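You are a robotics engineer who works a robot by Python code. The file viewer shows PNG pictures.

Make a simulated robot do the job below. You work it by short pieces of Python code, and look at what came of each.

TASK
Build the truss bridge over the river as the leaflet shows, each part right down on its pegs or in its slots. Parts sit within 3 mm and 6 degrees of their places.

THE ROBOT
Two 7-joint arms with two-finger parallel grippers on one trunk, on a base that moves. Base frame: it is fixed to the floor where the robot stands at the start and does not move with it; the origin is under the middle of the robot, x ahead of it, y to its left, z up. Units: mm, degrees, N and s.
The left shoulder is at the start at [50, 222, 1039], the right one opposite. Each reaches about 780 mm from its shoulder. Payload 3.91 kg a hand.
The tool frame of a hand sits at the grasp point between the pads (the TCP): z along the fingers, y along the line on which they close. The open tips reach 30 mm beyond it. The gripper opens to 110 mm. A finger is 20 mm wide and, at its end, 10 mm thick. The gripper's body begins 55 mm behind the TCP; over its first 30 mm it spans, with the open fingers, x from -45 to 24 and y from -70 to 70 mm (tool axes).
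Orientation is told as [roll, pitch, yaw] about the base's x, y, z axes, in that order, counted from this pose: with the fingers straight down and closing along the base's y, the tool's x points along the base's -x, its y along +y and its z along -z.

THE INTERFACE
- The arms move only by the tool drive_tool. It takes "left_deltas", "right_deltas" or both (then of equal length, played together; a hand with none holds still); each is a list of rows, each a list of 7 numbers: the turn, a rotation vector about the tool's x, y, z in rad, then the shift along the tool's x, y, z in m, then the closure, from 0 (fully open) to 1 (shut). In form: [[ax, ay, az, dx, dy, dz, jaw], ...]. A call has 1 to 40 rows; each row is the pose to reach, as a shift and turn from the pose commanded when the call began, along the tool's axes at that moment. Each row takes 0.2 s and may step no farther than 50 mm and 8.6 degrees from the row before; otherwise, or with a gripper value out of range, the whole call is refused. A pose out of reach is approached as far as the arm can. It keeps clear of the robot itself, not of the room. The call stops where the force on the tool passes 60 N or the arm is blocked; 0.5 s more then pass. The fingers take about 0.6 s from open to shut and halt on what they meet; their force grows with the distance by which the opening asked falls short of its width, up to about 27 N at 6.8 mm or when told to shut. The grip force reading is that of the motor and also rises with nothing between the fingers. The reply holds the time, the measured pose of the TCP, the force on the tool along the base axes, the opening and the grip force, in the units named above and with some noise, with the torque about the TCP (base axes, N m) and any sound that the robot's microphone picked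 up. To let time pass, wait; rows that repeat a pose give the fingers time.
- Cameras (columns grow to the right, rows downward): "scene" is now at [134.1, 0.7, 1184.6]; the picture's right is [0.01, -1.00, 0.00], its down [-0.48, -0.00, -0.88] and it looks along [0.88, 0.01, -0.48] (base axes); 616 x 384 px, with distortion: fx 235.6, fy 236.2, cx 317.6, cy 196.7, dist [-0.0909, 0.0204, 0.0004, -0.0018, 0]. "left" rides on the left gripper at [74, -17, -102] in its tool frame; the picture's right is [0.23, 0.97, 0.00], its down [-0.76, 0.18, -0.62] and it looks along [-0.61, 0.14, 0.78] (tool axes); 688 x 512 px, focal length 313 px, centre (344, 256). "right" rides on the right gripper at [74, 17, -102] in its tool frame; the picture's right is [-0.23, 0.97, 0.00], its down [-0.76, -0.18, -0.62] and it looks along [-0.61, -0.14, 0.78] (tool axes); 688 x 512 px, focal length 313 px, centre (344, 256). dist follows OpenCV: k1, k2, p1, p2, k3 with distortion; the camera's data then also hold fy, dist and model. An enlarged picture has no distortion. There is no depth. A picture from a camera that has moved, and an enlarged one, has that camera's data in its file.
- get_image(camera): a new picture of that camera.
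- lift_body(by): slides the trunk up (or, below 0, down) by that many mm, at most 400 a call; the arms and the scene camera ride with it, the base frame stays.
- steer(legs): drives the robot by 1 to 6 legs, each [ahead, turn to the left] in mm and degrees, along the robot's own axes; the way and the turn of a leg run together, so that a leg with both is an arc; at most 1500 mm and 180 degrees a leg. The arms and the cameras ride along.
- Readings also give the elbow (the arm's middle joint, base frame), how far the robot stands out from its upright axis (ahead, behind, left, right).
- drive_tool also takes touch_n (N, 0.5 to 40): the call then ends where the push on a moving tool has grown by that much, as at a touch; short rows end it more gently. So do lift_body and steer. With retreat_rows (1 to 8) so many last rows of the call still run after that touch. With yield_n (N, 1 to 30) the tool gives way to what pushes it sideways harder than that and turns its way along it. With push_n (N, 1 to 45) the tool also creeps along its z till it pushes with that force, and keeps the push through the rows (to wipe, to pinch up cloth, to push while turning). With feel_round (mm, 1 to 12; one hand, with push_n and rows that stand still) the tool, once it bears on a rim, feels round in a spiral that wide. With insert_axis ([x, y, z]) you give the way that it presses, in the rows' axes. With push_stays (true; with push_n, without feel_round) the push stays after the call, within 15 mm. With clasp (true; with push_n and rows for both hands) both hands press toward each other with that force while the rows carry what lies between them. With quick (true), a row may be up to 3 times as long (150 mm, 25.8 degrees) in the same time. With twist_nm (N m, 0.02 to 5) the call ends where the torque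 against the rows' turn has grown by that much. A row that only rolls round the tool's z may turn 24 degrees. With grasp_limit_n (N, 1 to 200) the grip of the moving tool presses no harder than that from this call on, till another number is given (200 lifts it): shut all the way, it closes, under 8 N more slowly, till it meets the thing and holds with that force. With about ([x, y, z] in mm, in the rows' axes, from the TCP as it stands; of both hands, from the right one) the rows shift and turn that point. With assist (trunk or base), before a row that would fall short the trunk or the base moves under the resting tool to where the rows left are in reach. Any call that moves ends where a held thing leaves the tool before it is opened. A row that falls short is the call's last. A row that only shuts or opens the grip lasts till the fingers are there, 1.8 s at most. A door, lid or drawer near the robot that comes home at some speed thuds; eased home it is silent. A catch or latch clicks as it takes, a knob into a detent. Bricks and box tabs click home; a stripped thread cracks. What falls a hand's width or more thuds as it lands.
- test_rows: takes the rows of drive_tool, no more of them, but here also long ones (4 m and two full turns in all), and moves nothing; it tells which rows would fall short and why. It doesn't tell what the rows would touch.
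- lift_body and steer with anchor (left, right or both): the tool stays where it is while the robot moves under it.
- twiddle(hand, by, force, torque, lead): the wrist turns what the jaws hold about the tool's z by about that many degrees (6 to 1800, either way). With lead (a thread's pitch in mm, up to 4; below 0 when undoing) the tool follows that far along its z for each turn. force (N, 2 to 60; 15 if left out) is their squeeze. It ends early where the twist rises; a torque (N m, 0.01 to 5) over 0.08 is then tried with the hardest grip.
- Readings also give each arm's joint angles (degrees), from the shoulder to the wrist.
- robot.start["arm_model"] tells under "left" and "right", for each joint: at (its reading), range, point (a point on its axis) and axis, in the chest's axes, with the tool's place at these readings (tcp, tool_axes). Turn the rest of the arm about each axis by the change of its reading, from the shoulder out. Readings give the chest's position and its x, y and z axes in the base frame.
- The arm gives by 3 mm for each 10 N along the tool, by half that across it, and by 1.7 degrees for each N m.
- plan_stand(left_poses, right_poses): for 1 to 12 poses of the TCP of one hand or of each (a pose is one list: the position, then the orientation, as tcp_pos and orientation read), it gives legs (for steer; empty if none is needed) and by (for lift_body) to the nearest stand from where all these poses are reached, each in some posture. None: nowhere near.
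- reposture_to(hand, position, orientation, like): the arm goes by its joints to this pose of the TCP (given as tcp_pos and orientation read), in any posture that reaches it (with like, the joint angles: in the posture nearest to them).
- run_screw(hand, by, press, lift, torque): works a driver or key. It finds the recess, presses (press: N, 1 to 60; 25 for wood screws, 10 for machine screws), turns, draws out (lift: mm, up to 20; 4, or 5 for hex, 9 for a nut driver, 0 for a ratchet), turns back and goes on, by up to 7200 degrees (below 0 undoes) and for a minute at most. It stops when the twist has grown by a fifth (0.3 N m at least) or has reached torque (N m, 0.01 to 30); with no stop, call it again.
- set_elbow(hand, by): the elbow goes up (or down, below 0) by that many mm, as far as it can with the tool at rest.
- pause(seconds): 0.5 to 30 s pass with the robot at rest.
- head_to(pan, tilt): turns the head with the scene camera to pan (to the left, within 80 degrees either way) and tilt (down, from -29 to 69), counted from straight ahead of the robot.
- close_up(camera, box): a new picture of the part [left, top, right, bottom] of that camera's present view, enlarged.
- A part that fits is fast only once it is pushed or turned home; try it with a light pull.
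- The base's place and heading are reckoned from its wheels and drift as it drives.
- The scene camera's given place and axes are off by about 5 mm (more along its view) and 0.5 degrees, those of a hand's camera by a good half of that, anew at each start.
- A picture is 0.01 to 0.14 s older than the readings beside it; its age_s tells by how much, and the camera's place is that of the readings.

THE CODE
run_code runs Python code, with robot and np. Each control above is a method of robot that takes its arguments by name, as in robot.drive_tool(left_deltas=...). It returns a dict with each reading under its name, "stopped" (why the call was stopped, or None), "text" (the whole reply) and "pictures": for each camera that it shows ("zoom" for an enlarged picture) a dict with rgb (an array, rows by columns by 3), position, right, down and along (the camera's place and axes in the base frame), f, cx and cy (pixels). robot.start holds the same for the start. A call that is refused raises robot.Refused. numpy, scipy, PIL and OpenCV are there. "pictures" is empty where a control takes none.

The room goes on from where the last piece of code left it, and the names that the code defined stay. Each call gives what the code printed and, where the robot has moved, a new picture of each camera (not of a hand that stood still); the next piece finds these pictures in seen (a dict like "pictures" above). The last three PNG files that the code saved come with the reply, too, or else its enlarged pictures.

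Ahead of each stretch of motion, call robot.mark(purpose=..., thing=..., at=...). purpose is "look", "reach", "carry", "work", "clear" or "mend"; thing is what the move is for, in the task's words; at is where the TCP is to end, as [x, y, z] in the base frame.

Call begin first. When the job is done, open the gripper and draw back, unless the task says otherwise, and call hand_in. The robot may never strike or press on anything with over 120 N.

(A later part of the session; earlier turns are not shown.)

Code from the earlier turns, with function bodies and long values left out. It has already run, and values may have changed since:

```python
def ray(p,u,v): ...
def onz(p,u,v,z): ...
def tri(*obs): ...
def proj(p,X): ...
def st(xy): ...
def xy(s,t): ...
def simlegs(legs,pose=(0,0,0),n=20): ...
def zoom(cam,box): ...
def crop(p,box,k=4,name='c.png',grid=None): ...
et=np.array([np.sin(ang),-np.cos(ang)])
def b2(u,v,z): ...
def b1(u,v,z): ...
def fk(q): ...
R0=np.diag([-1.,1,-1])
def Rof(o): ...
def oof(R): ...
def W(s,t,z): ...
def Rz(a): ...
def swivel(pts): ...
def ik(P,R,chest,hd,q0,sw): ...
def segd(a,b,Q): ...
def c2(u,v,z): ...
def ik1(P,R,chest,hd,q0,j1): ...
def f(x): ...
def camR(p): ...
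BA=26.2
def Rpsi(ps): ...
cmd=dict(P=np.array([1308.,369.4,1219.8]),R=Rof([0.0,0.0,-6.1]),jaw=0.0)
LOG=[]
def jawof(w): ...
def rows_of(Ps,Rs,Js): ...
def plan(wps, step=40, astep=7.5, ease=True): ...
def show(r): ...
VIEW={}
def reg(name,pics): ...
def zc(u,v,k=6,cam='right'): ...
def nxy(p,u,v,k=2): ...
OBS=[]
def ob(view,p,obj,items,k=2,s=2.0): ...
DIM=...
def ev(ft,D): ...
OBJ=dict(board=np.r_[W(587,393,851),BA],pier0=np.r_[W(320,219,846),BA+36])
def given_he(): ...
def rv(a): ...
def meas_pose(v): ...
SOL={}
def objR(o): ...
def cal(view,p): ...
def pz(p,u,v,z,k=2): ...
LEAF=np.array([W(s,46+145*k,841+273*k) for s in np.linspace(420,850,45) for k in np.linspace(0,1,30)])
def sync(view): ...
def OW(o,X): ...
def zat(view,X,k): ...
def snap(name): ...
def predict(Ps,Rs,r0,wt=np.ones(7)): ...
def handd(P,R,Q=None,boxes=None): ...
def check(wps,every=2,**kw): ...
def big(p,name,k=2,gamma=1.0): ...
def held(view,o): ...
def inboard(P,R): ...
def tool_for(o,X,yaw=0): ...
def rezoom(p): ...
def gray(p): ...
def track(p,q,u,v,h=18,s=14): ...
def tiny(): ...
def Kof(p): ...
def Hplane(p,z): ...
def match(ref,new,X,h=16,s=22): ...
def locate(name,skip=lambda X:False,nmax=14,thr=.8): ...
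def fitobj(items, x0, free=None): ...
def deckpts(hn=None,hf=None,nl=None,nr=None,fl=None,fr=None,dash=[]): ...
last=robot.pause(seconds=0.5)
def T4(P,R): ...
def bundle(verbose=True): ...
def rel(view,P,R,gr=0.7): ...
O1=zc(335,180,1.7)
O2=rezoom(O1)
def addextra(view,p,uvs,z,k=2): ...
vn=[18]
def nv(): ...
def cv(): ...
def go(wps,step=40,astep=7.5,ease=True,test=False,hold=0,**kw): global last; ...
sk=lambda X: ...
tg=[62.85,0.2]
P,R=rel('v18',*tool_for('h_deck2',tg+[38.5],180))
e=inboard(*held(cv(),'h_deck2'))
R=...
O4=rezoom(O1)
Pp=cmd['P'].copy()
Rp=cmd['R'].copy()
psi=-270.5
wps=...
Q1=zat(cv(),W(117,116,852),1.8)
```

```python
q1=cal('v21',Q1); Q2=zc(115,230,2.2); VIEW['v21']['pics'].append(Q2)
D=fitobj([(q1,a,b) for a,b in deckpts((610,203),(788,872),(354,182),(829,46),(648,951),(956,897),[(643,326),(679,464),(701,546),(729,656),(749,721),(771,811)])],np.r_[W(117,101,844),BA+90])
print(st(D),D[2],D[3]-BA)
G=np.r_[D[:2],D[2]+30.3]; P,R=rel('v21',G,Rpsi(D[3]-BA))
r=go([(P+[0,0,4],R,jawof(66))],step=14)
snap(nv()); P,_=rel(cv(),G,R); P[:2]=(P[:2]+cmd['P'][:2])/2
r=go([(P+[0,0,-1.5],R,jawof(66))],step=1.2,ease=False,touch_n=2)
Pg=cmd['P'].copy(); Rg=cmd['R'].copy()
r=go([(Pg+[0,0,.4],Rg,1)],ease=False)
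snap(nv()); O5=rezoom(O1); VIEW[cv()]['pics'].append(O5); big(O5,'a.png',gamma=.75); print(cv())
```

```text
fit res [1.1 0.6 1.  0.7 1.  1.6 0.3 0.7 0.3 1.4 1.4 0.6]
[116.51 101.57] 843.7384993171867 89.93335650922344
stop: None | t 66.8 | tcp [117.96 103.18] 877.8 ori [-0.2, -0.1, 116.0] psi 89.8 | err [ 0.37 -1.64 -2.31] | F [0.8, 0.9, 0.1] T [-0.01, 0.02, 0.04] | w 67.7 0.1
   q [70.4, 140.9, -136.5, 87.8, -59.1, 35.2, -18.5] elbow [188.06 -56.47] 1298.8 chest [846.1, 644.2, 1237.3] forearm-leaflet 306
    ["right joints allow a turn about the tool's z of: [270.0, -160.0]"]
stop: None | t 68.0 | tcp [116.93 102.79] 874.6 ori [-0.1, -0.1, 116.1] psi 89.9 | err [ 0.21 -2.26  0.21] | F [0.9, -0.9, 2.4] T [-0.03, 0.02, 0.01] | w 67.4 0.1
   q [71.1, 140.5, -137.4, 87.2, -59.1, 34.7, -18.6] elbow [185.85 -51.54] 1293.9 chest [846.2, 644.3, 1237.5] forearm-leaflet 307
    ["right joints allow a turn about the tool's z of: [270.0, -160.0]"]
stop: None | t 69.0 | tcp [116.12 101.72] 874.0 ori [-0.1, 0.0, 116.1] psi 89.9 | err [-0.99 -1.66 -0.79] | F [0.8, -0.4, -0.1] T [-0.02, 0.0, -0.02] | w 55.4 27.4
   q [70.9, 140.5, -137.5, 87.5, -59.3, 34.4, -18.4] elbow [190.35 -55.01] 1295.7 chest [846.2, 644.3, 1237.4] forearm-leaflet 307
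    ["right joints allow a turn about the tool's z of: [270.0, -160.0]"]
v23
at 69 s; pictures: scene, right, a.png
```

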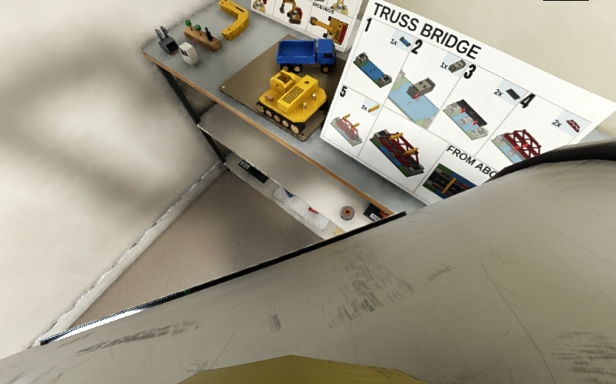

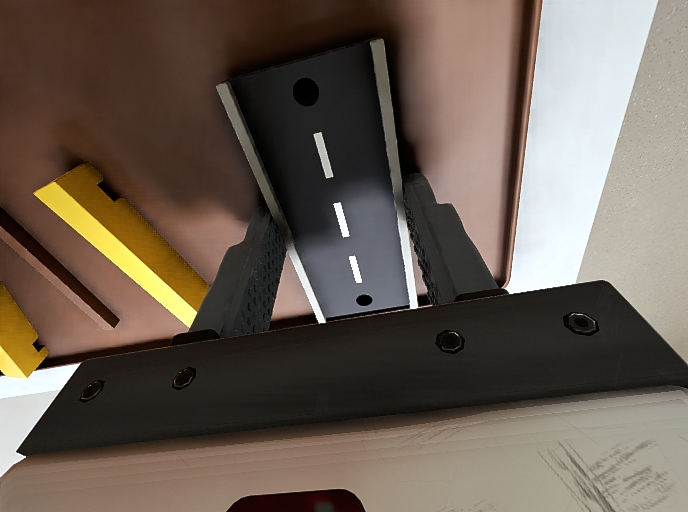

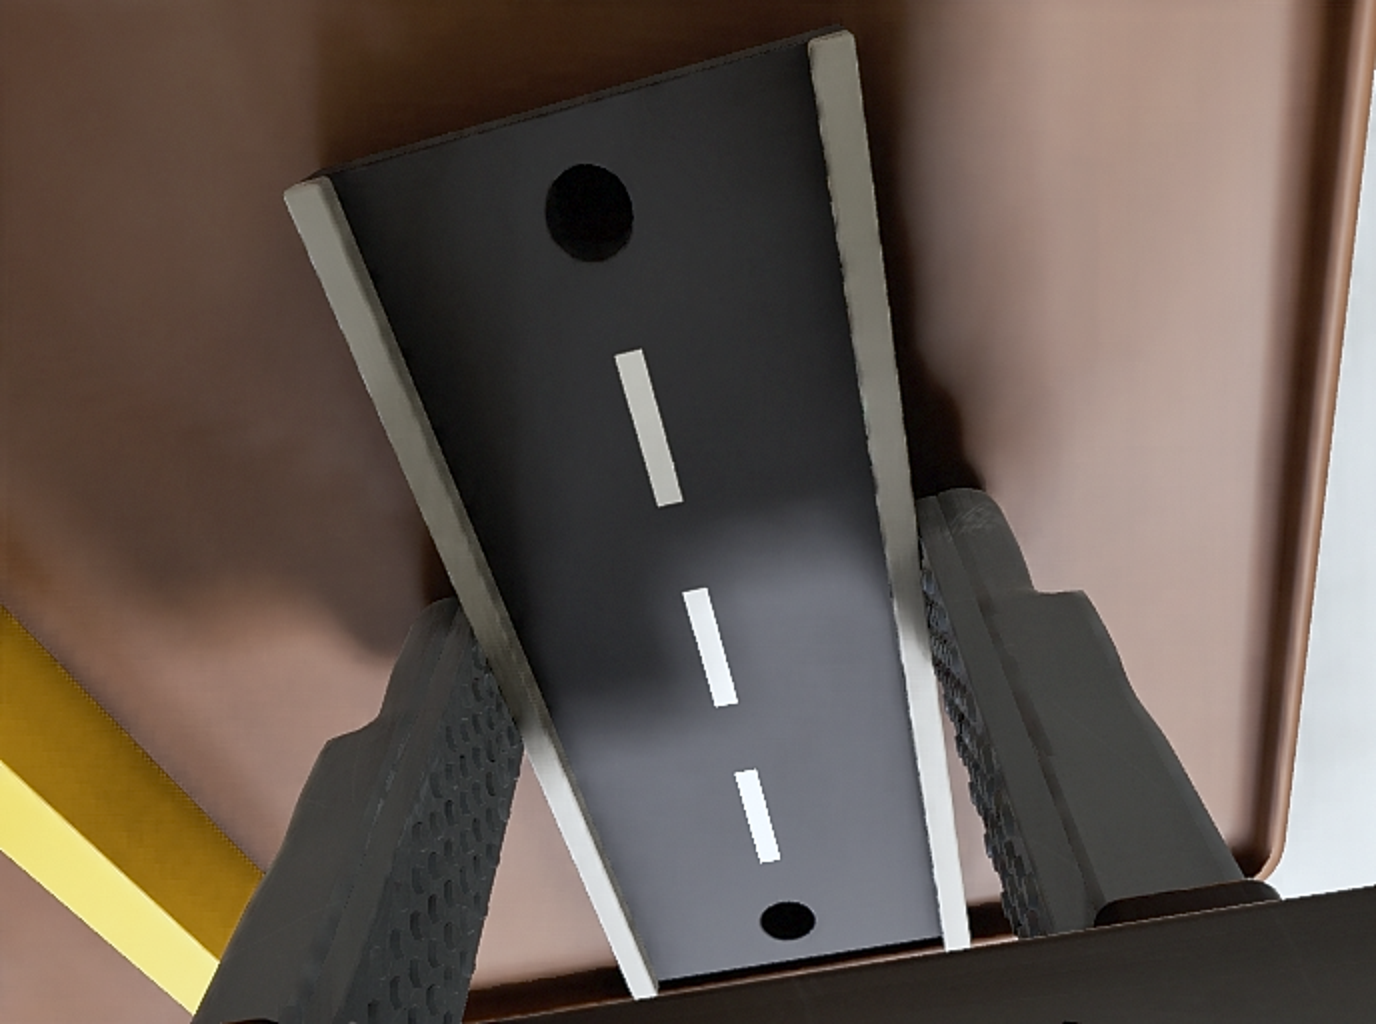

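```python
def toolcam(p): 
    M=R0@SOL['Rh']; return dict(p,position=R0@SOL['th'],right=M[:,0],down=M[:,1],along=M[:,2])
o5=toolcam(O5)
OBJ['h_deck1']=fitobj([(o5,a,b) for a,b in deckpts((589,213),(788,920),(282,191),(855,33),None,None,[(628,352),(671,504),(695,591),(727,705),(746,771),(770,861)])],[0,0,-30,0,0,0.]); print(OBJ['h_deck1'])
ob('v23',O5,'h_deck1',deckpts((589,213),(788,920),(282,191),(855,33),None,None,[(628,352),(671,504),(695,591),(727,705),(746,771),(770,861)]),s=2.5)
tg=[-63.2,0.2]
P,R=tool_for('h_deck1',tg+[28+21],180)
wps=[(Pg+np.r_[3*et,25],Rg,1),(W(135,165,968),Rpsi(-266),1),(W(250,285,985),Rpsi(-240),1),(W(400,370,988),Rpsi(-205),1),(W(505,388,965),Rpsi(-183),1),(P,R,1)]
check(wps+[(P-[0,0,21],R,1)],every=3,step=28); go(wps,test=True,step=28)
```

```text
fit res [0.6 0.7 0.6 0.6 0.8 0.8 0.2 0.6 0.7 1. ]
[  0.82   0.42 -29.48   0.03   2.18   0.38]
[118. 102.] 889.0 [  68.  142. -135.   89.  -59.   36.  -18.] elbow [191. -60.] 1307.0 upper/fore/hand [322. 307. 230.]
[129. 148.] 959.0 [  59.  142. -120.   90.  -55.   45.  -19.] elbow [204. -52.] 1344.0 upper/fore/hand [324. 295. 218.]
[165. 209.] 977.0 [  56.  136. -111.   87.  -56.   50.  -22.] elbow [214. -15.] 1342.0 upper/fore/hand [315. 260. 182.]
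[230. 270.] 984.0 [  53.  127. -100.   85.  -59.   54.  -22.] elbow [231.  29.] 1334.0 upper/fore/hand [296. 211. 134.]
[297. 319.] 987.0 [ 50. 118. -89.  81. -64.  60. -27.] elbow [252.  70.] 1314.0 upper/fore/hand [269. 178. 106.]
[370. 360.] 988.0 [ 50. 107. -78.  76. -71.  67. -35.] elbow [279. 108.] 1285.0 upper/fore/hand [229. 153.  99.]
[451. 380.] 982.0 [ 51.  96. -69.  72. -81.  74. -41.] elbow [314. 139.] 1250.0 upper/fore/hand [179. 124. 110.]
[521. 390.] 948.0 [ 53.  82. -67.  65. -88.  77. -49.] elbow [363. 163.] 1209.0 upper/fore/hand [114.  84. 138.]
[528. 390.] 907.0 [ 50.  77. -69.  59. -87.  73. -52.] elbow [382. 168.] 1190.0 upper/fore/hand [ 88.  62. 159.]
min [88. 62. 99.]
23 every row is in reach
at 69 s; pictures: scene
```

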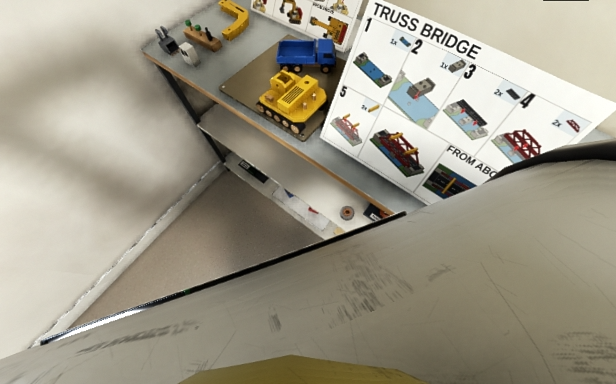

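```python
def fkw(q,r=None):
    r=r or last; Rc=np.array(r['chest axes']).T; ch=np.array(r['chest position']); a,b,pts,_=fk(q); return Rc@a+ch,Rc@b,pts@Rc.T+ch
def jpath(q0,q1,n=9):
    for k in np.linspace(0,1,n):
        P,R,pts=fkw(q0+k*(q1-q0)); print(st(P).round(),P[2].round(),(oof(R)-[0,0,BA]).round(),'elb',pts[3][2].round(),round(segd(pts[1],pts[3],LEAF)),round(segd(pts[3],pts[5],LEAF)),round(handd(P,R)))
w1=[(Pg+np.r_[3*et,25],Rg,1),(W(130,160,975),Rpsi(-266),1)]
Ps,Rs,_=plan(w1,step=26); q0=predict(Ps,Rs,last)[-1][0]
q1,e,_=ik1(W(500,388,990),Rpsi(-183),np.array(last['chest position']),-6.09,np.array([100,90,-110,70,-85,80,-50]),103); print(q0,q1,e)
jpath(q0,q1)
```

```text
[  57.84  142.14 -117.08   89.    -54.47   48.02  -20.  ] [ 103.     88.66 -115.14   69.9   -85.48   78.72  -48.56] 2.675640053277151e-12
[130. 160.] 975.0 [-0. -0. 94.] elb 1349.0 324 295 216
[169. 186.] 945.0 [ -3.  -2. 105.] elb 1318.0 313 260 184
[211. 215.] 923.0 [ -6.  -3. 116.] elb 1290.0 296 224 154
[257. 244.] 910.0 [ -9.  -3. 127.] elb 1266.0 275 188 129
[304. 275.] 906.0 [ -9.  -2. 138.] elb 1247.0 249 155 113
[353. 306.] 912.0 [ -9.  -1. 148.] elb 1234.0 221 127 105
[403. 335.] 928.0 [  -7.    0. -202.] elb 1227.0 192 109 104
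[452. 363.] 954.0 [  -4.    1. -192.] elb 1228.0 167 104 110
[500. 388.] 990.0 [   0.    0. -183.] elb 1235.0 149 114 124
at 69 s; pictures: none, as the robot has not moved
```

```python
OBJ['h_deck1'][4]=0.5
P,R=tool_for('h_deck1',tg+[28+30],180)
wps=[(Pg+np.r_[3*et,25],Rg,1),(W(130,170,968),Rpsi(-266),1),(W(250,290,985),Rpsi(-240),1),(W(400,370,988),Rpsi(-205),1),(W(505,388,968),Rpsi(-183),1),(P,R,1)]
robot.mark(purpose='carry',thing='the second deck',at=list(OW('board',[-63,0,58])))
r=go(wps,step=27,hold=1)
snap(nv()); O6=rezoom(O1); VIEW[cv()]['pics'].append(O6); big(O6,'a.png',gamma=.75); print(cv())
for uv in [(325,215),(355,325),(378,408)]: print(track(O5,O6,*uv,h=45))
```

```text
stop: None | t 74.3 | tcp [527.84 389.79] 935.4 ori [-0.3, -0.2, -155.7] psi -181.9 | err [-0.28 -0.53 -1.81] | F [-0.6, -0.2, -1.3] T [-0.01, -0.01, 0.04] | w 55.4 27.3
   q [42.9, 80.3, -55.5, 64.8, -91.3, 76.4, -48.1] elbow [365.99 165.15] 1193.8 chest [845.2, 643.5, 1236.8] forearm-leaflet 71
    ["right joints allow a turn about the tool's z of: [220.0, -120.0]"]
v24
[-0.07  0.    0.99]
[-0.04 -0.27  0.89]
[0.03 0.3  0.96]
at 74 s; pictures: scene, right, a.png
```

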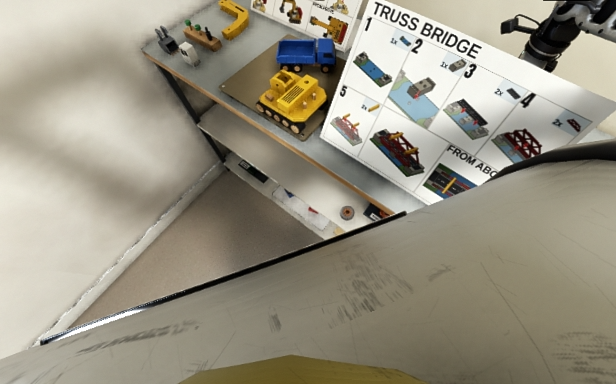

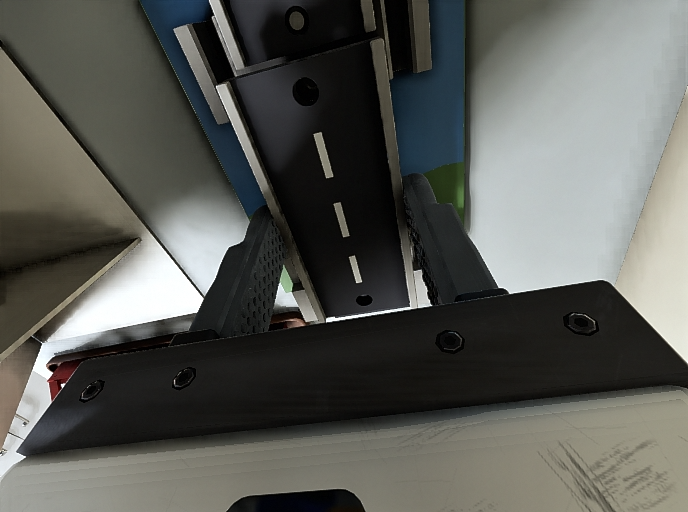

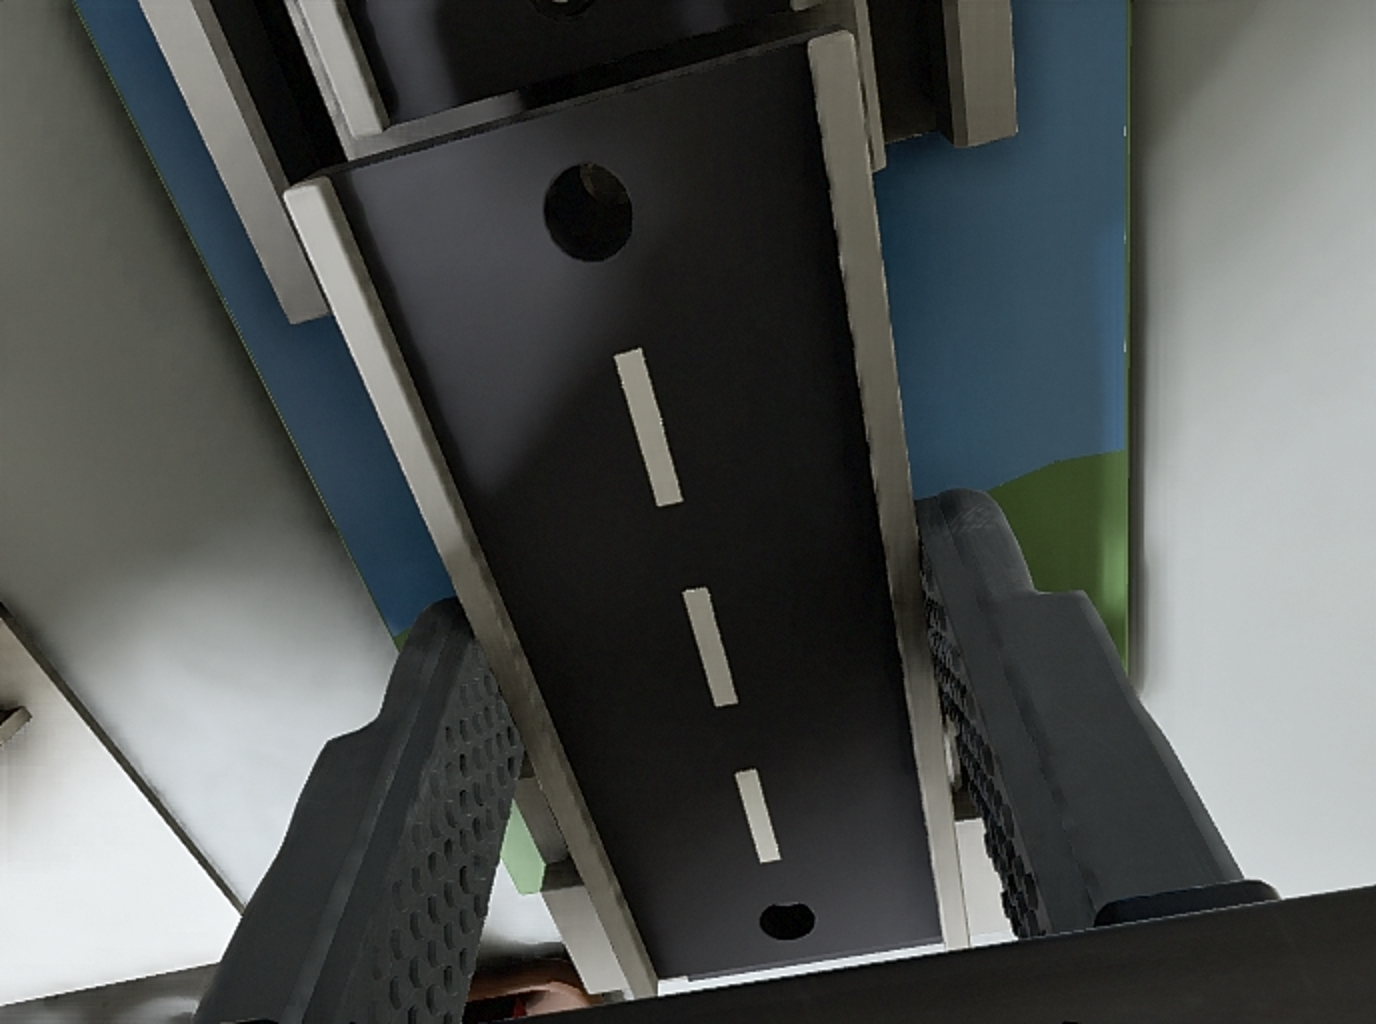

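```python
last=robot.set_elbow(hand='right',by=48); show(last)
snap(nv()); print(cv()); O7=zc(315,100,2.3); O8=zc(365,255,2.8); VIEW[cv()]['pics']+=[O7,O8]; big(O7,'a.png',gamma=.65); big(O8,'b.png',gamma=.7)
```

```text
stop: None | t 76.8 | tcp [528.06 390.01] 935.7 ori [-0.4, -0.3, -155.8] psi -182.0 | err [ 0.02 -0.63 -1.51] | F [1.0, -0.6, -0.8] T [0.0, 0.02, -0.04] | w 55.4 26.6
   q [84.8, 81.1, -108.1, 64.5, -80.3, 69.2, -48.7] elbow [374.43 170.64] 1225.2 chest [845.4, 641.6, 1239.7] forearm-leaflet 93
v25
at 77 s; pictures: scene, a.png, b.png
```

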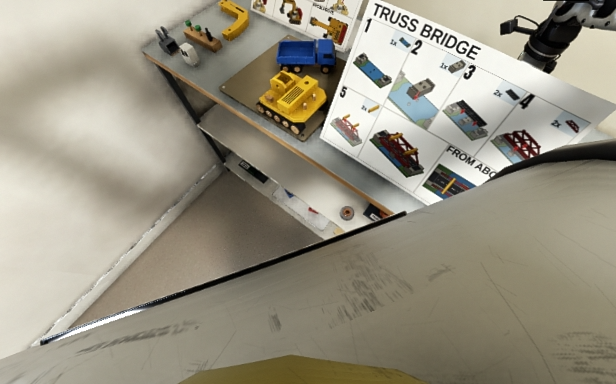

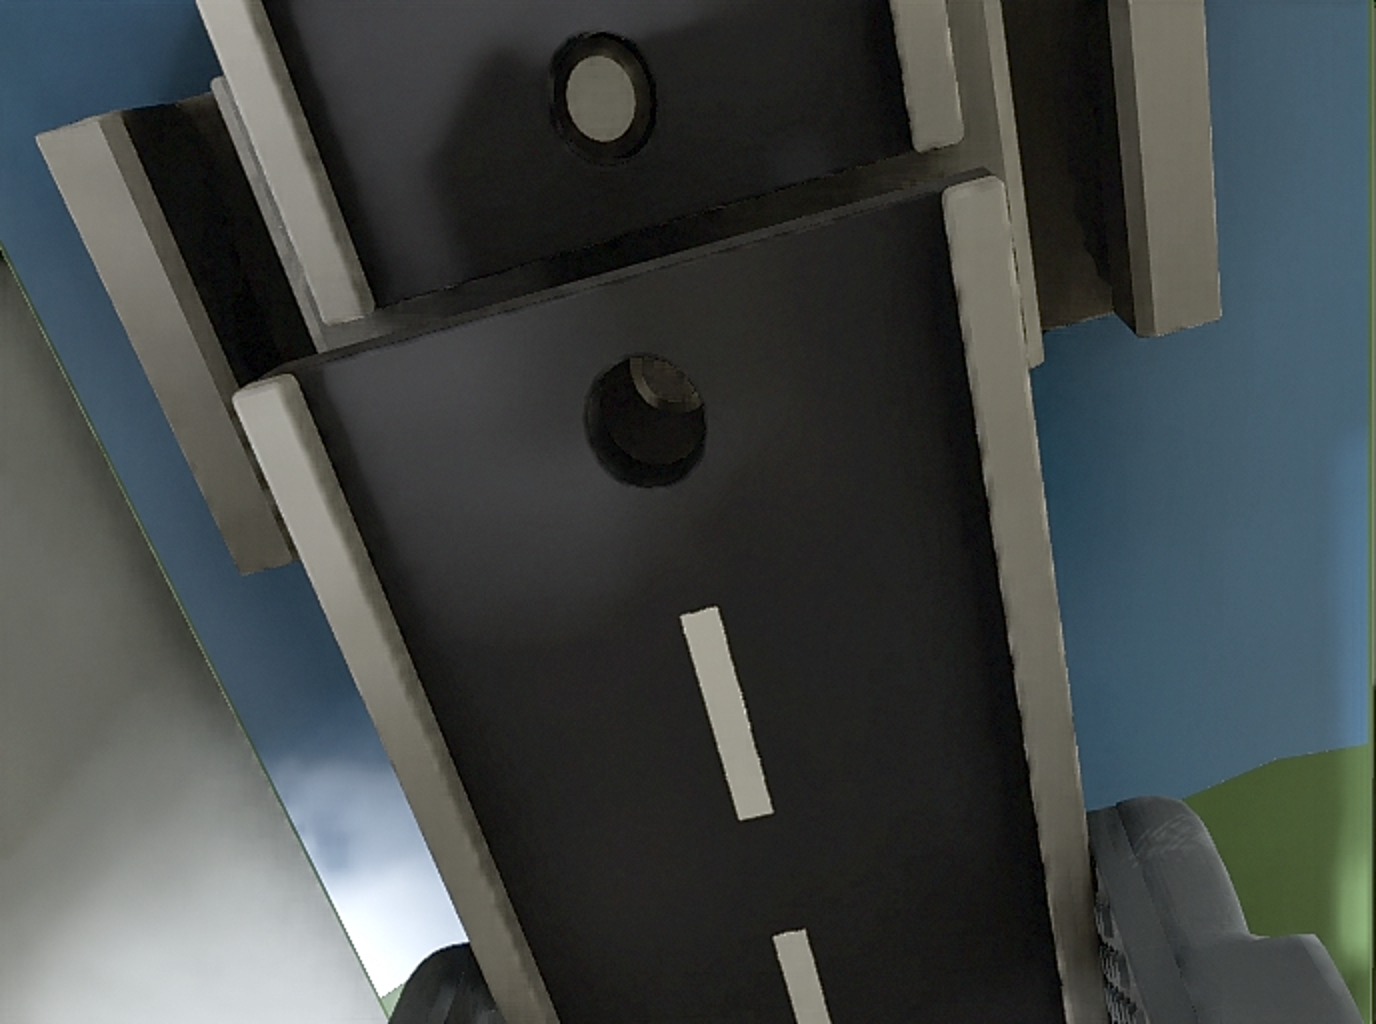

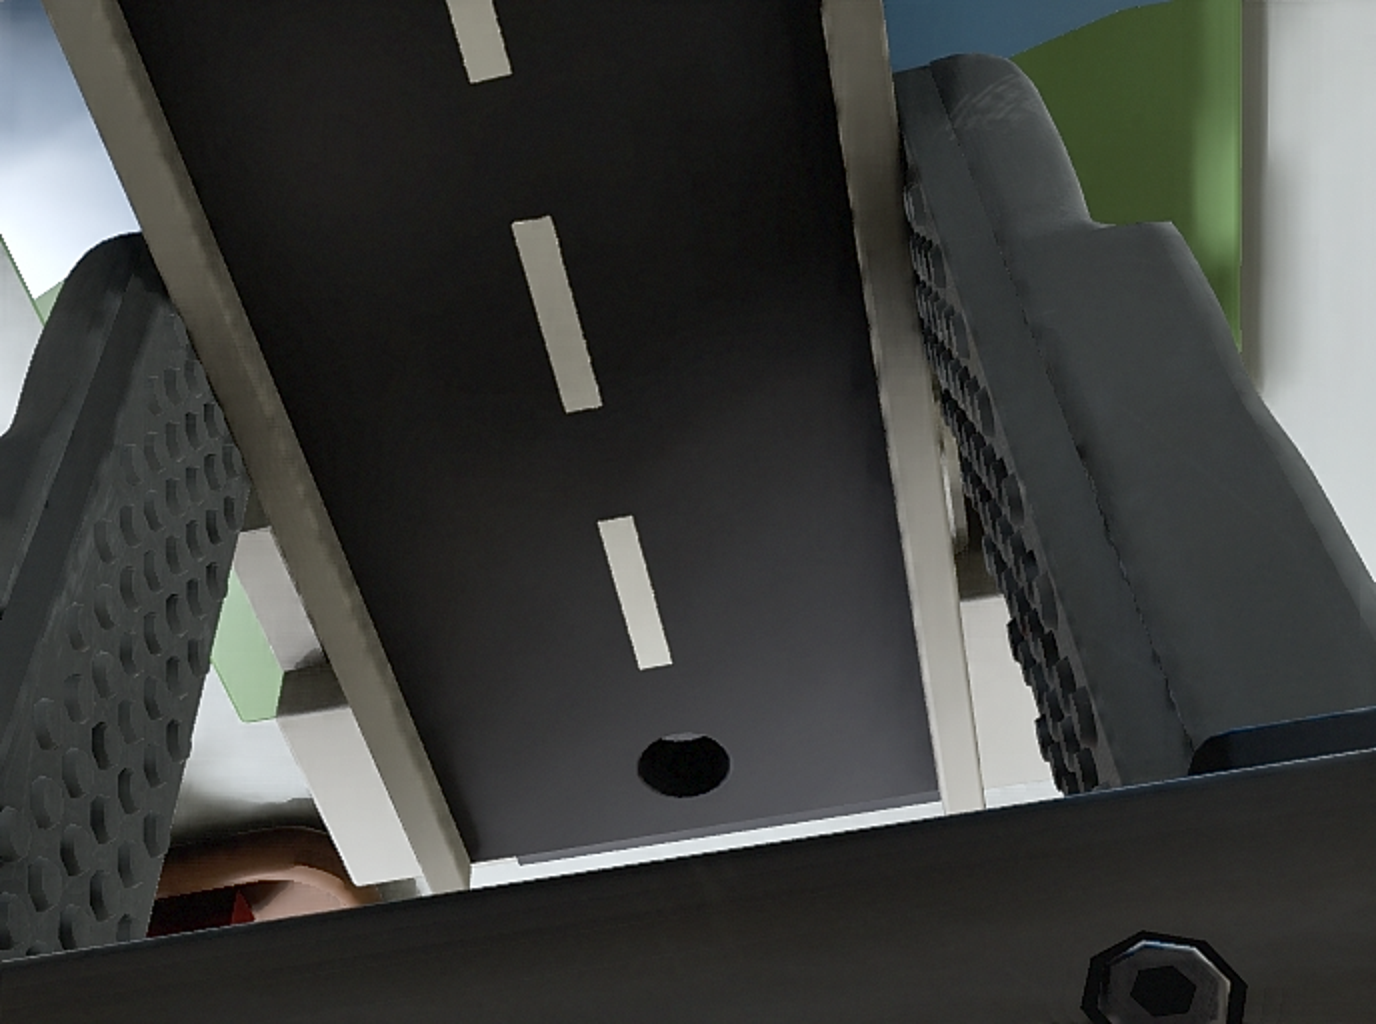

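```python
DIM.update(px=-.4,py=.4)
ob('v25',O7,'board',[(('pp+px','py','Hp'),(601,98)),(('pw+px','wa+py','H1'),(35,136)),(('-pw+px','wa+py','H1'),(242,575)),(('-pw+px','-wa+py','H1'),(1222,317))],s=2.5)
ob('v25',O8,'board',[(('-L','Wd',0),(242,723)),(('-xi','wa','H2-.3'),(274,716)),(('-xo','wa','H2-.3'),(356,887)),(('-xo','wr','H2'),(519,866))],s=2.5)
ob('v25',O7,'h_deck1',deckpts((645,420),None,(230,394),(1004,177),None,None,[(699,611),(755,817),(789,933)]),s=2.5)
ob('v25',O8,'h_deck1',deckpts(None,(684,764),None,None,None,None,[None,None,None,(584,410),(614,519),(656,667)]),s=2.5)
bundle(False); print(OBJ['h_deck1'],DIM['px'],DIM['py']); e=inboard(*held('v25','h_deck1')); print(e)
addextra('v25',O7,[(1367,745)],0); addextra('v25',O7,[(326,325),(964,142)],39.4)
```

```text
rms 0.46 HE [-2.63  1.04  5.25 -0.08  0.02 -0.02] sd [0.32 0.23 0.52 0.05 0.06 0.07] th [ 71.44  17.8  -97.04]
  bad ('v1', 'board', ('-xo', 'wa', 'H2-.3')) [-1.98  1.16]
[  0.77   0.31 -29.48   0.06   1.49   0.28] -0.6515285941399315 0.015696502121999006
(array([-62.68,  -0.67,  56.38]), array([  1.12,   0.01, 179.78]))
[-78.45 -70.82   0.  ]
[-0.05 27.75 39.4 ]
[ -0.13 -28.12  39.4 ]
at 77 s; pictures: none, as the robot has not moved
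```

```python
OBS[:]=[o for o in OBS if o[1]!='h_deck1']
OBJ['h_deck1'][[1,4]]=[.15,.3]
tg=[-63.35,0.0]
sk=lambda X: X[0]>30 or (abs(X[1])<35 and X[0]<-3) or (X[2]>5 and X[2]<20) or (X[0]<-100 and X[1]<0)
P,R=rel('v25',*tool_for('h_deck1',tg+[41.5],180),gr=.5); r=go([(P,R,1)],step=6,hold=1)
locate(nv(),skip=sk); e=inboard(*held(cv(),'h_deck1')); print(e)
if np.abs(e[0][:2]-tg).max()<1.0:
    P1,R=rel(cv(),*tool_for('h_deck1',tg+[39.6],180),gr=1); P1[:2]=.6*P1[:2]+.4*cmd['P'][:2]; R=cmd['R']
    r=go([(P1,R,1),(P1+[0,0,-13.6],R,1)],step=1.8,ease=False,touch_n=5)
    locate(nv(),skip=sk); print(inboard(*held(cv(),'h_deck1')))
O9=rezoom(O1); big(O9,'a.png',gamma=.7)
for uv in [(355,325),(378,408)]: print(track(O6,O9,*uv,h=35))
```

```text
stop: None | t 78.0 | tcp [527.39 389.79] 921.0 ori [-0.4, -0.4, -155.2] psi -181.4 | err [ 0.16 -0.95 -1.33] | F [-0.3, 0.3, -0.2] T [-0.03, -0.01, 0.0] | w 55.4 26.9
   q [82.5, 80.2, -108.6, 63.2, -78.8, 66.8, -50.0] elbow [380.85 174.14] 1222.7 chest [845.4, 641.6, 1239.7] forearm-leaflet 89
    ["right joints allow a turn about the tool's z of: [220.0, -120.0]"]
locate v26 [-0.62  0.2   0.65  0.02 -0.17  0.01] res px [0.5 0.3 1.8 1.5 0.5 6.5]
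(array([-64.44,  -0.37,  42.25]), array([   0.02,    0.08, -179.71]))
[0.01 0.   1.  ]
[-0.01 -0.13  1.  ]
at 78 s; pictures: scene, right, a.png
```

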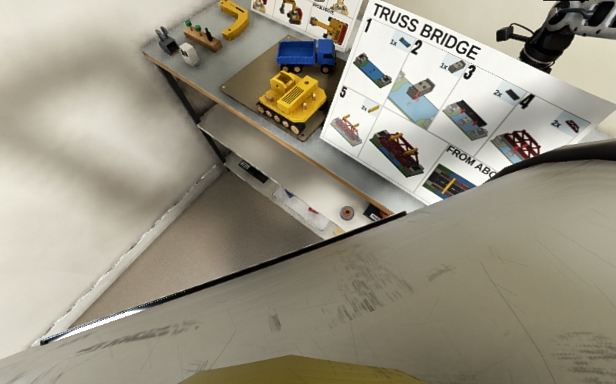

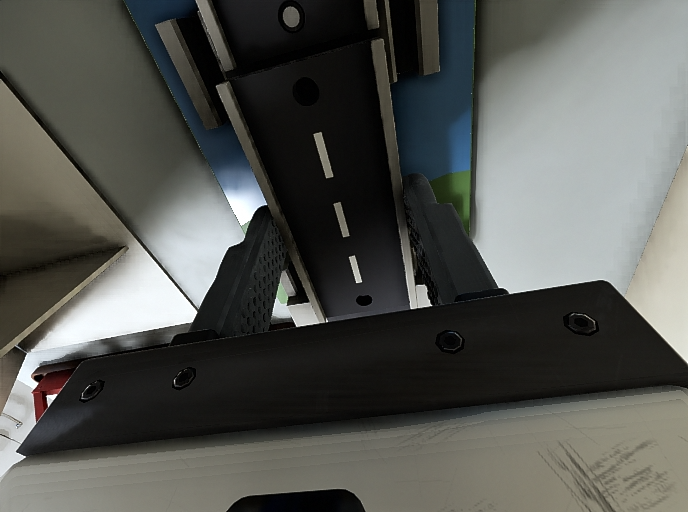

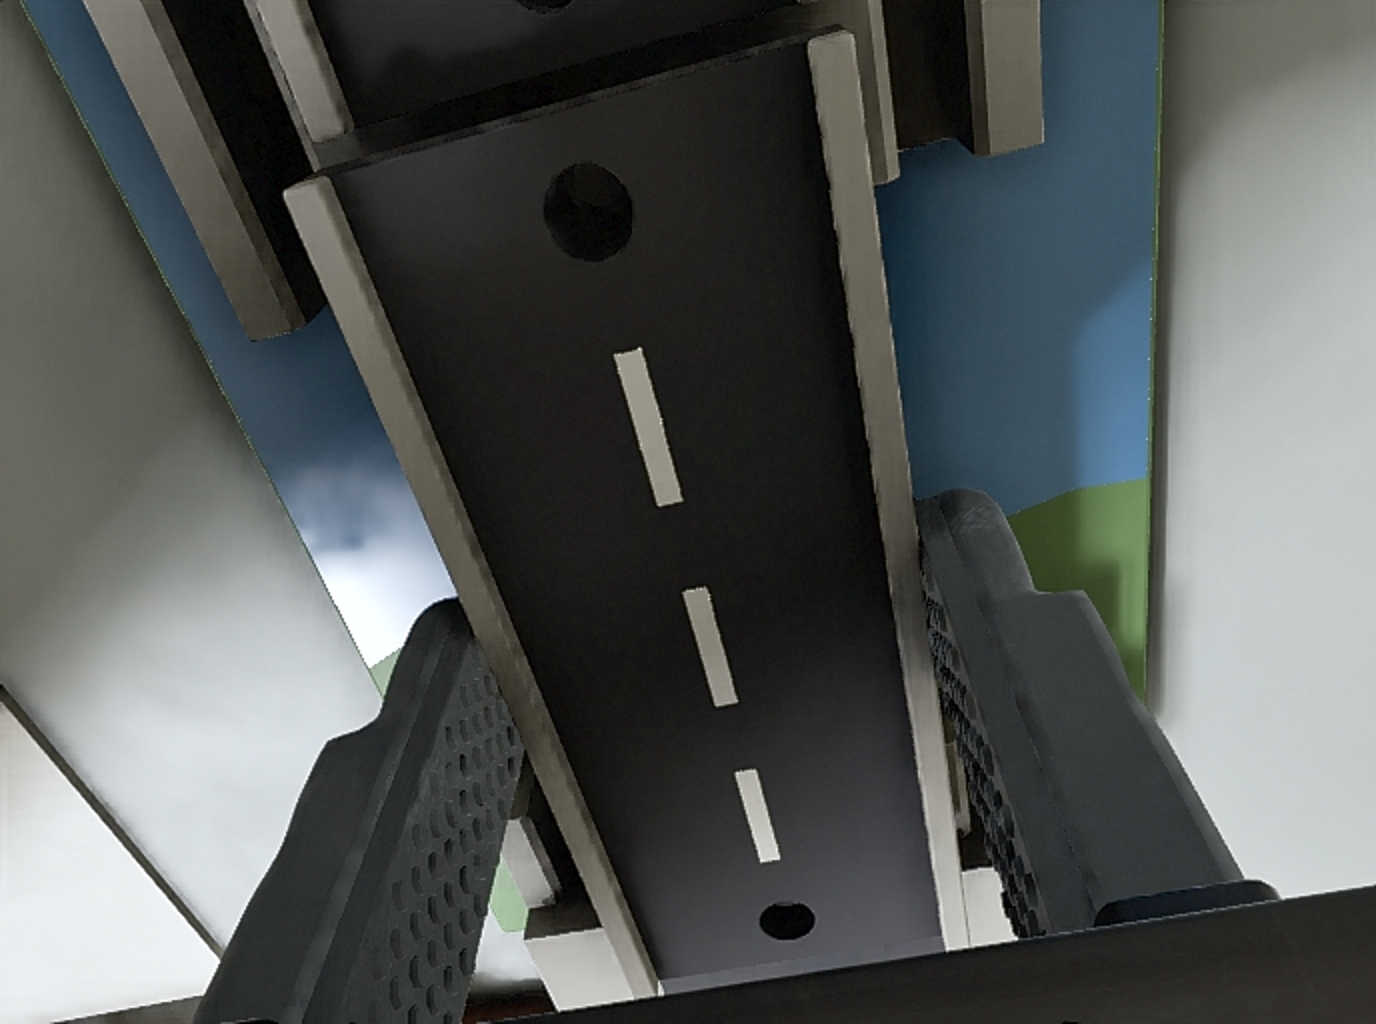

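```python
tg=[-63.1,0.0]
P1,_=rel(cv(),*tool_for('h_deck1',tg+[40.5],180)); R=cmd['R']
r=go([(P1,R,1),(P1-[0,0,2.3],R,1)],step=1.8,ease=False,touch_n=5)
locate(nv(),skip=sk); e=inboard(*held(cv(),'h_deck1')); print(e)
if np.abs(e[0][:2]-tg).max()<0.9 and not r['stopped']:
    P1,R=rel(cv(),*tool_for('h_deck1',tg+[36.8],180),gr=1); P1[:2]=.6*P1[:2]+.4*cmd['P'][:2]; R=cmd['R']
    r=go([(P1,R,1),(P1+[0,0,-10.8],R,1)],step=1.8,ease=False,touch_n=5)
    locate(nv(),skip=sk); print(inboard(*held(cv(),'h_deck1')))
O9=rezoom(O1); big(O9,'a.png',gamma=.7)
for uv in [(355,325),(378,408)]: print(track(O6,O9,*uv,h=35))
```

```text
stop: None | t 79.1 | tcp [529.26 388.26] 916.9 ori [-0.4, -0.4, -155.2] psi -181.4 | err [ 0.05  0.35 -1.38] | F [-0.6, 0.2, -1.0] T [0.0, 0.0, -0.01] | w 55.4 27.1
   q [81.9, 79.7, -108.7, 62.9, -78.4, 66.1, -49.9] elbow [377.44 173.35] 1219.6 chest [845.4, 641.6, 1239.7] forearm-leaflet 86
    ["right joints allow a turn about the tool's z of: [220.0, -120.0]"]
locate v27 [-0.11 -0.53 -0.02 -0.   -0.07 -0.  ] res px [17.1  1.7  0.4  0.2  0.8  7.1]
(array([-62.24,   0.16,  37.86]), array([  -0.04,    0.01, -179.65]))
stop: stopped in row 7 (right hand): the force on the tool changed by as much as was asked; the commanded pose now lies on the row's line, as far along as the tool got | t 81.0 | tcp [528.5  389.34] 909.0 ori [-0.2, -0.1, -155.1] psi -181.3 | err [ 0.28 -0.66  0.01] | F [-0.9, -0.9, -0.2] T [0.01, -0.05, 0.0] | w 55.4 27.2
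   q [80.3, 79.1, -108.9, 62.1, -77.4, 64.6, -50.5] elbow [382.66 171.8 ] 1219.7 chest [845.4, 641.7, 1239.7] forearm-leaflet 83
    ["right joints allow a turn about the tool's z of: [220.0, -120.0]", "stopped in row 7 (right hand): the force on the tool changed by as much as was asked; the commanded pose now lies on the row's line, as far along as the tool got"]
locate v28 [-0.79 -0.19 -0.14 -0.03 -0.02 -0.03] res px [0.6 2.8 5.  0.9 7.  0.5]
(array([-63.74,  -0.07,  29.29]), array([   0.09,    0.17, -179.67]))
[0.01 0.03 1.  ]
[-0.01 -0.13  1.  ]
at 81 s; pictures: scene, right, a.png
```

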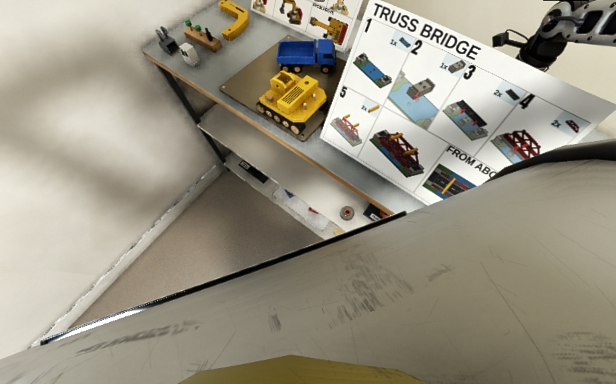

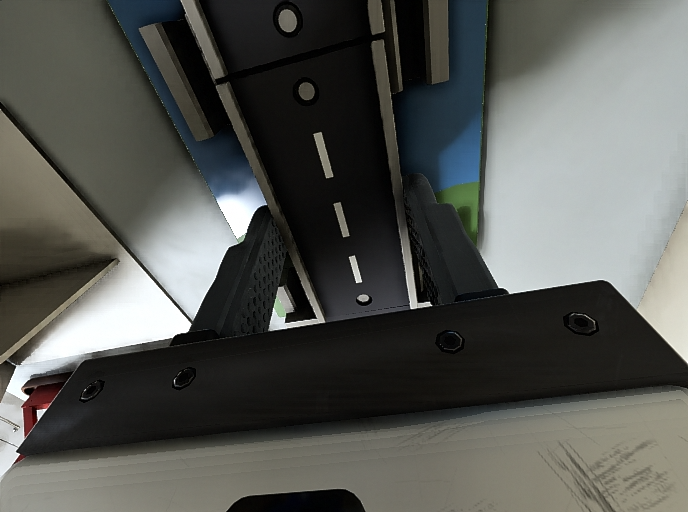

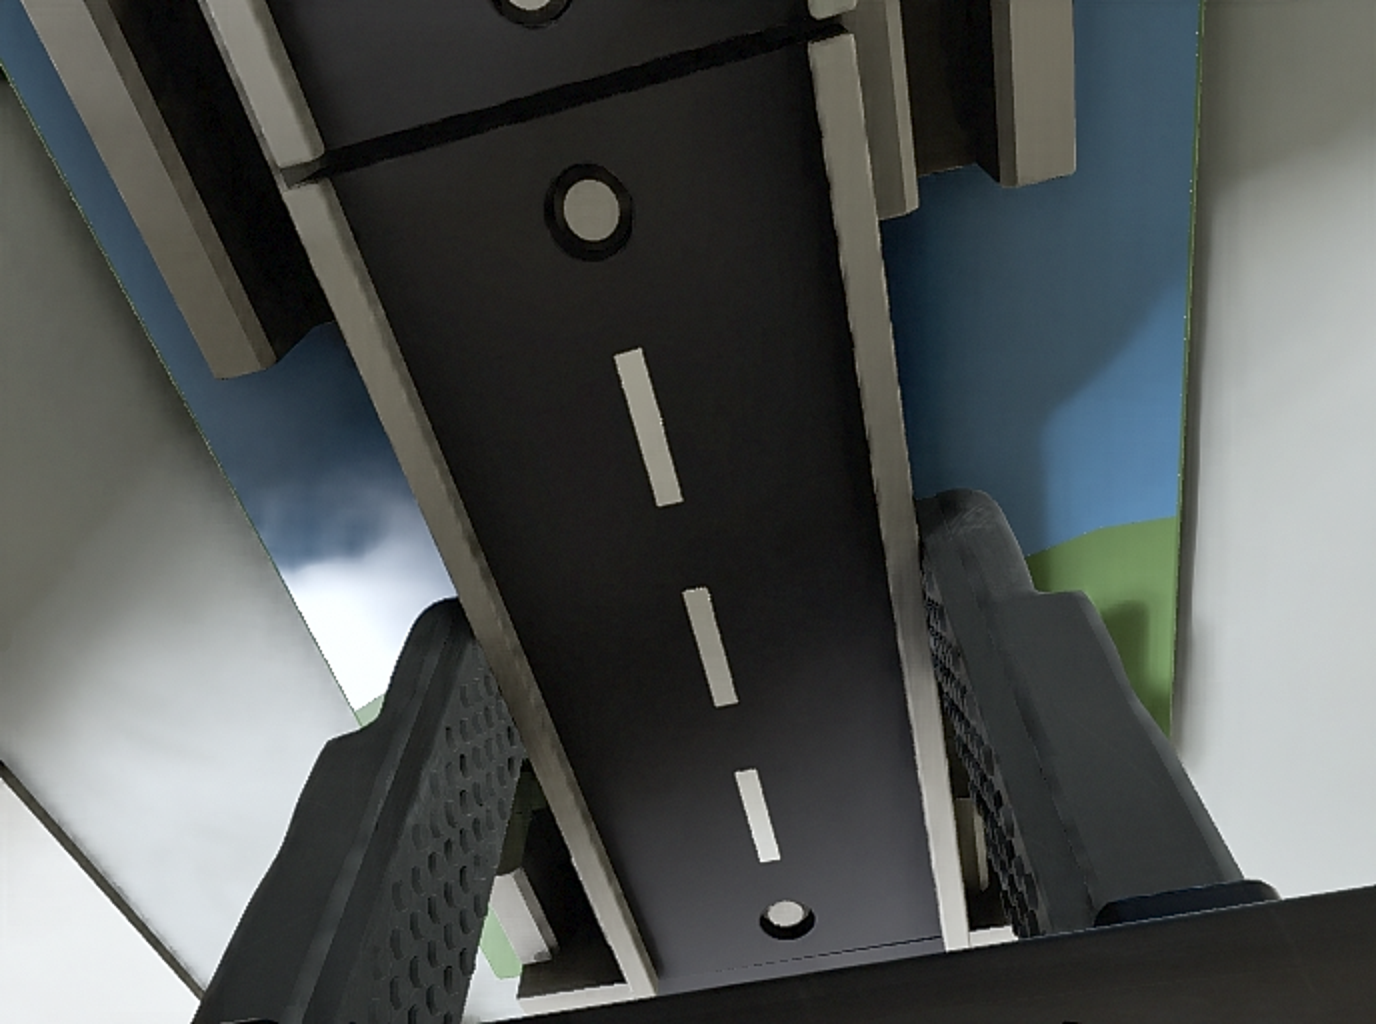

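```python
Pp=cmd['P'].copy(); Rp=cmd['R'].copy()
robot.mark(purpose='clear',thing='the second deck',at=list(Pp+[0,0,40]))
r=go([(Pp+[0,0,-1.0],Rp,jawof(68))],ease=False)
O10=rezoom(O1)
robot.mark(purpose='reach',thing='the first truss',at=list(W(224,309,921)))
wps=[(Pp+[0,0,40],Rp,jawof(68)),(W(465,368,992),Rpsi(-181),jawof(64)),(W(345,325,1005),Rpsi(-181),jawof(60))]
r=go(wps,step=35,hold=1); snap(nv()); print(cv())
```

```text
stop: None | t 81.5 | tcp [528.99 389.02] 905.8 ori [-0.2, -0.1, -155.1] psi -181.3 | err [ 0.58 -0.16 -2.19] | F [-0.5, -0.4, 0.4] T [0.02, -0.01, -0.03] | w 68.1 0.0
   q [80.2, 79.0, -109.0, 62.2, -77.4, 64.4, -50.4] elbow [382.66 171.8 ] 1219.7 chest [845.4, 641.7, 1239.7] forearm-leaflet 82
    ["right joints allow a turn about the tool's z of: [220.0, -120.0]"]
stop: None | t 83.8 | tcp [345.37 326.87] 1004.7 ori [0.2, 0.2, -154.5] psi -180.7 | err [ 1.16 -1.51 -0.3 ] | F [-0.5, 0.1, 0.1] T [-0.02, -0.02, -0.01] | w 61.5 0.1
   q [92.3, 116.2, -99.4, 85.7, -90.4, 82.2, -62.0] elbow [230.45  62.13] 1235.3 chest [846.1, 642.9, 1239.5] forearm-leaflet 154
    ["right joints allow a turn about the tool's z of: [230.0, -110.0]"]
v29
at 84 s; pictures: scene, right, 385_zoom.png
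```

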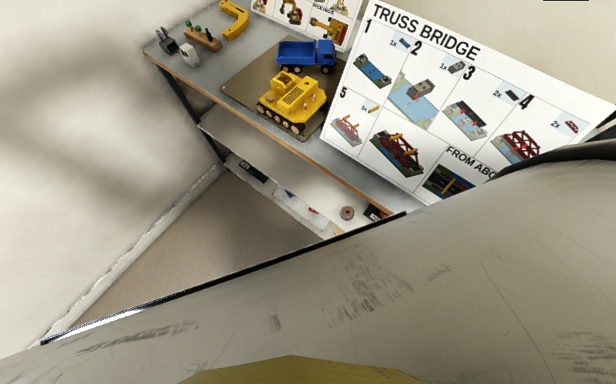

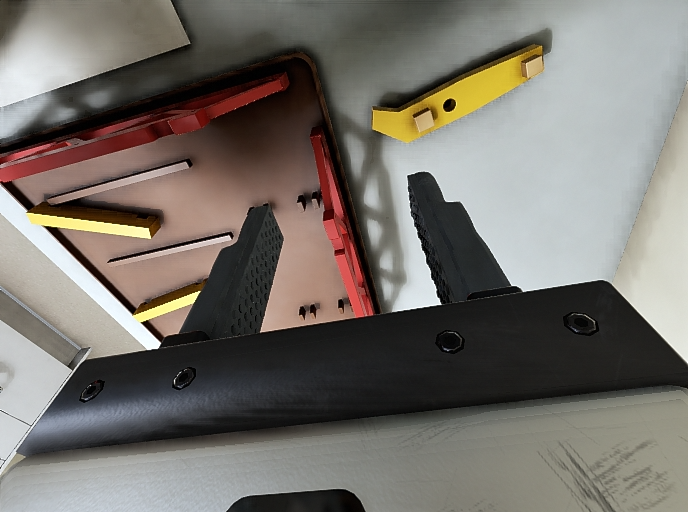

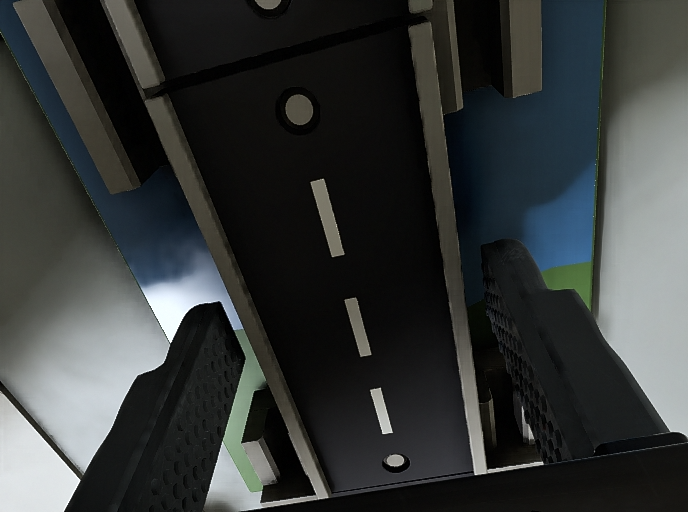

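```python
T1=zc(330,195,3.4);T2=zc(215,105,4);T3=zc(90,190,3.8);T4_=zc(350,275,5); VIEW['v29']['pics']+=[T1,T2,T3,T4_]
big(T1,'a.png',gamma=.65);big(T2,'b.png',gamma=.6);big(T3,'c.png',gamma=.7)
```

```text
at 84 s; pictures: a.png, b.png, c.png
```

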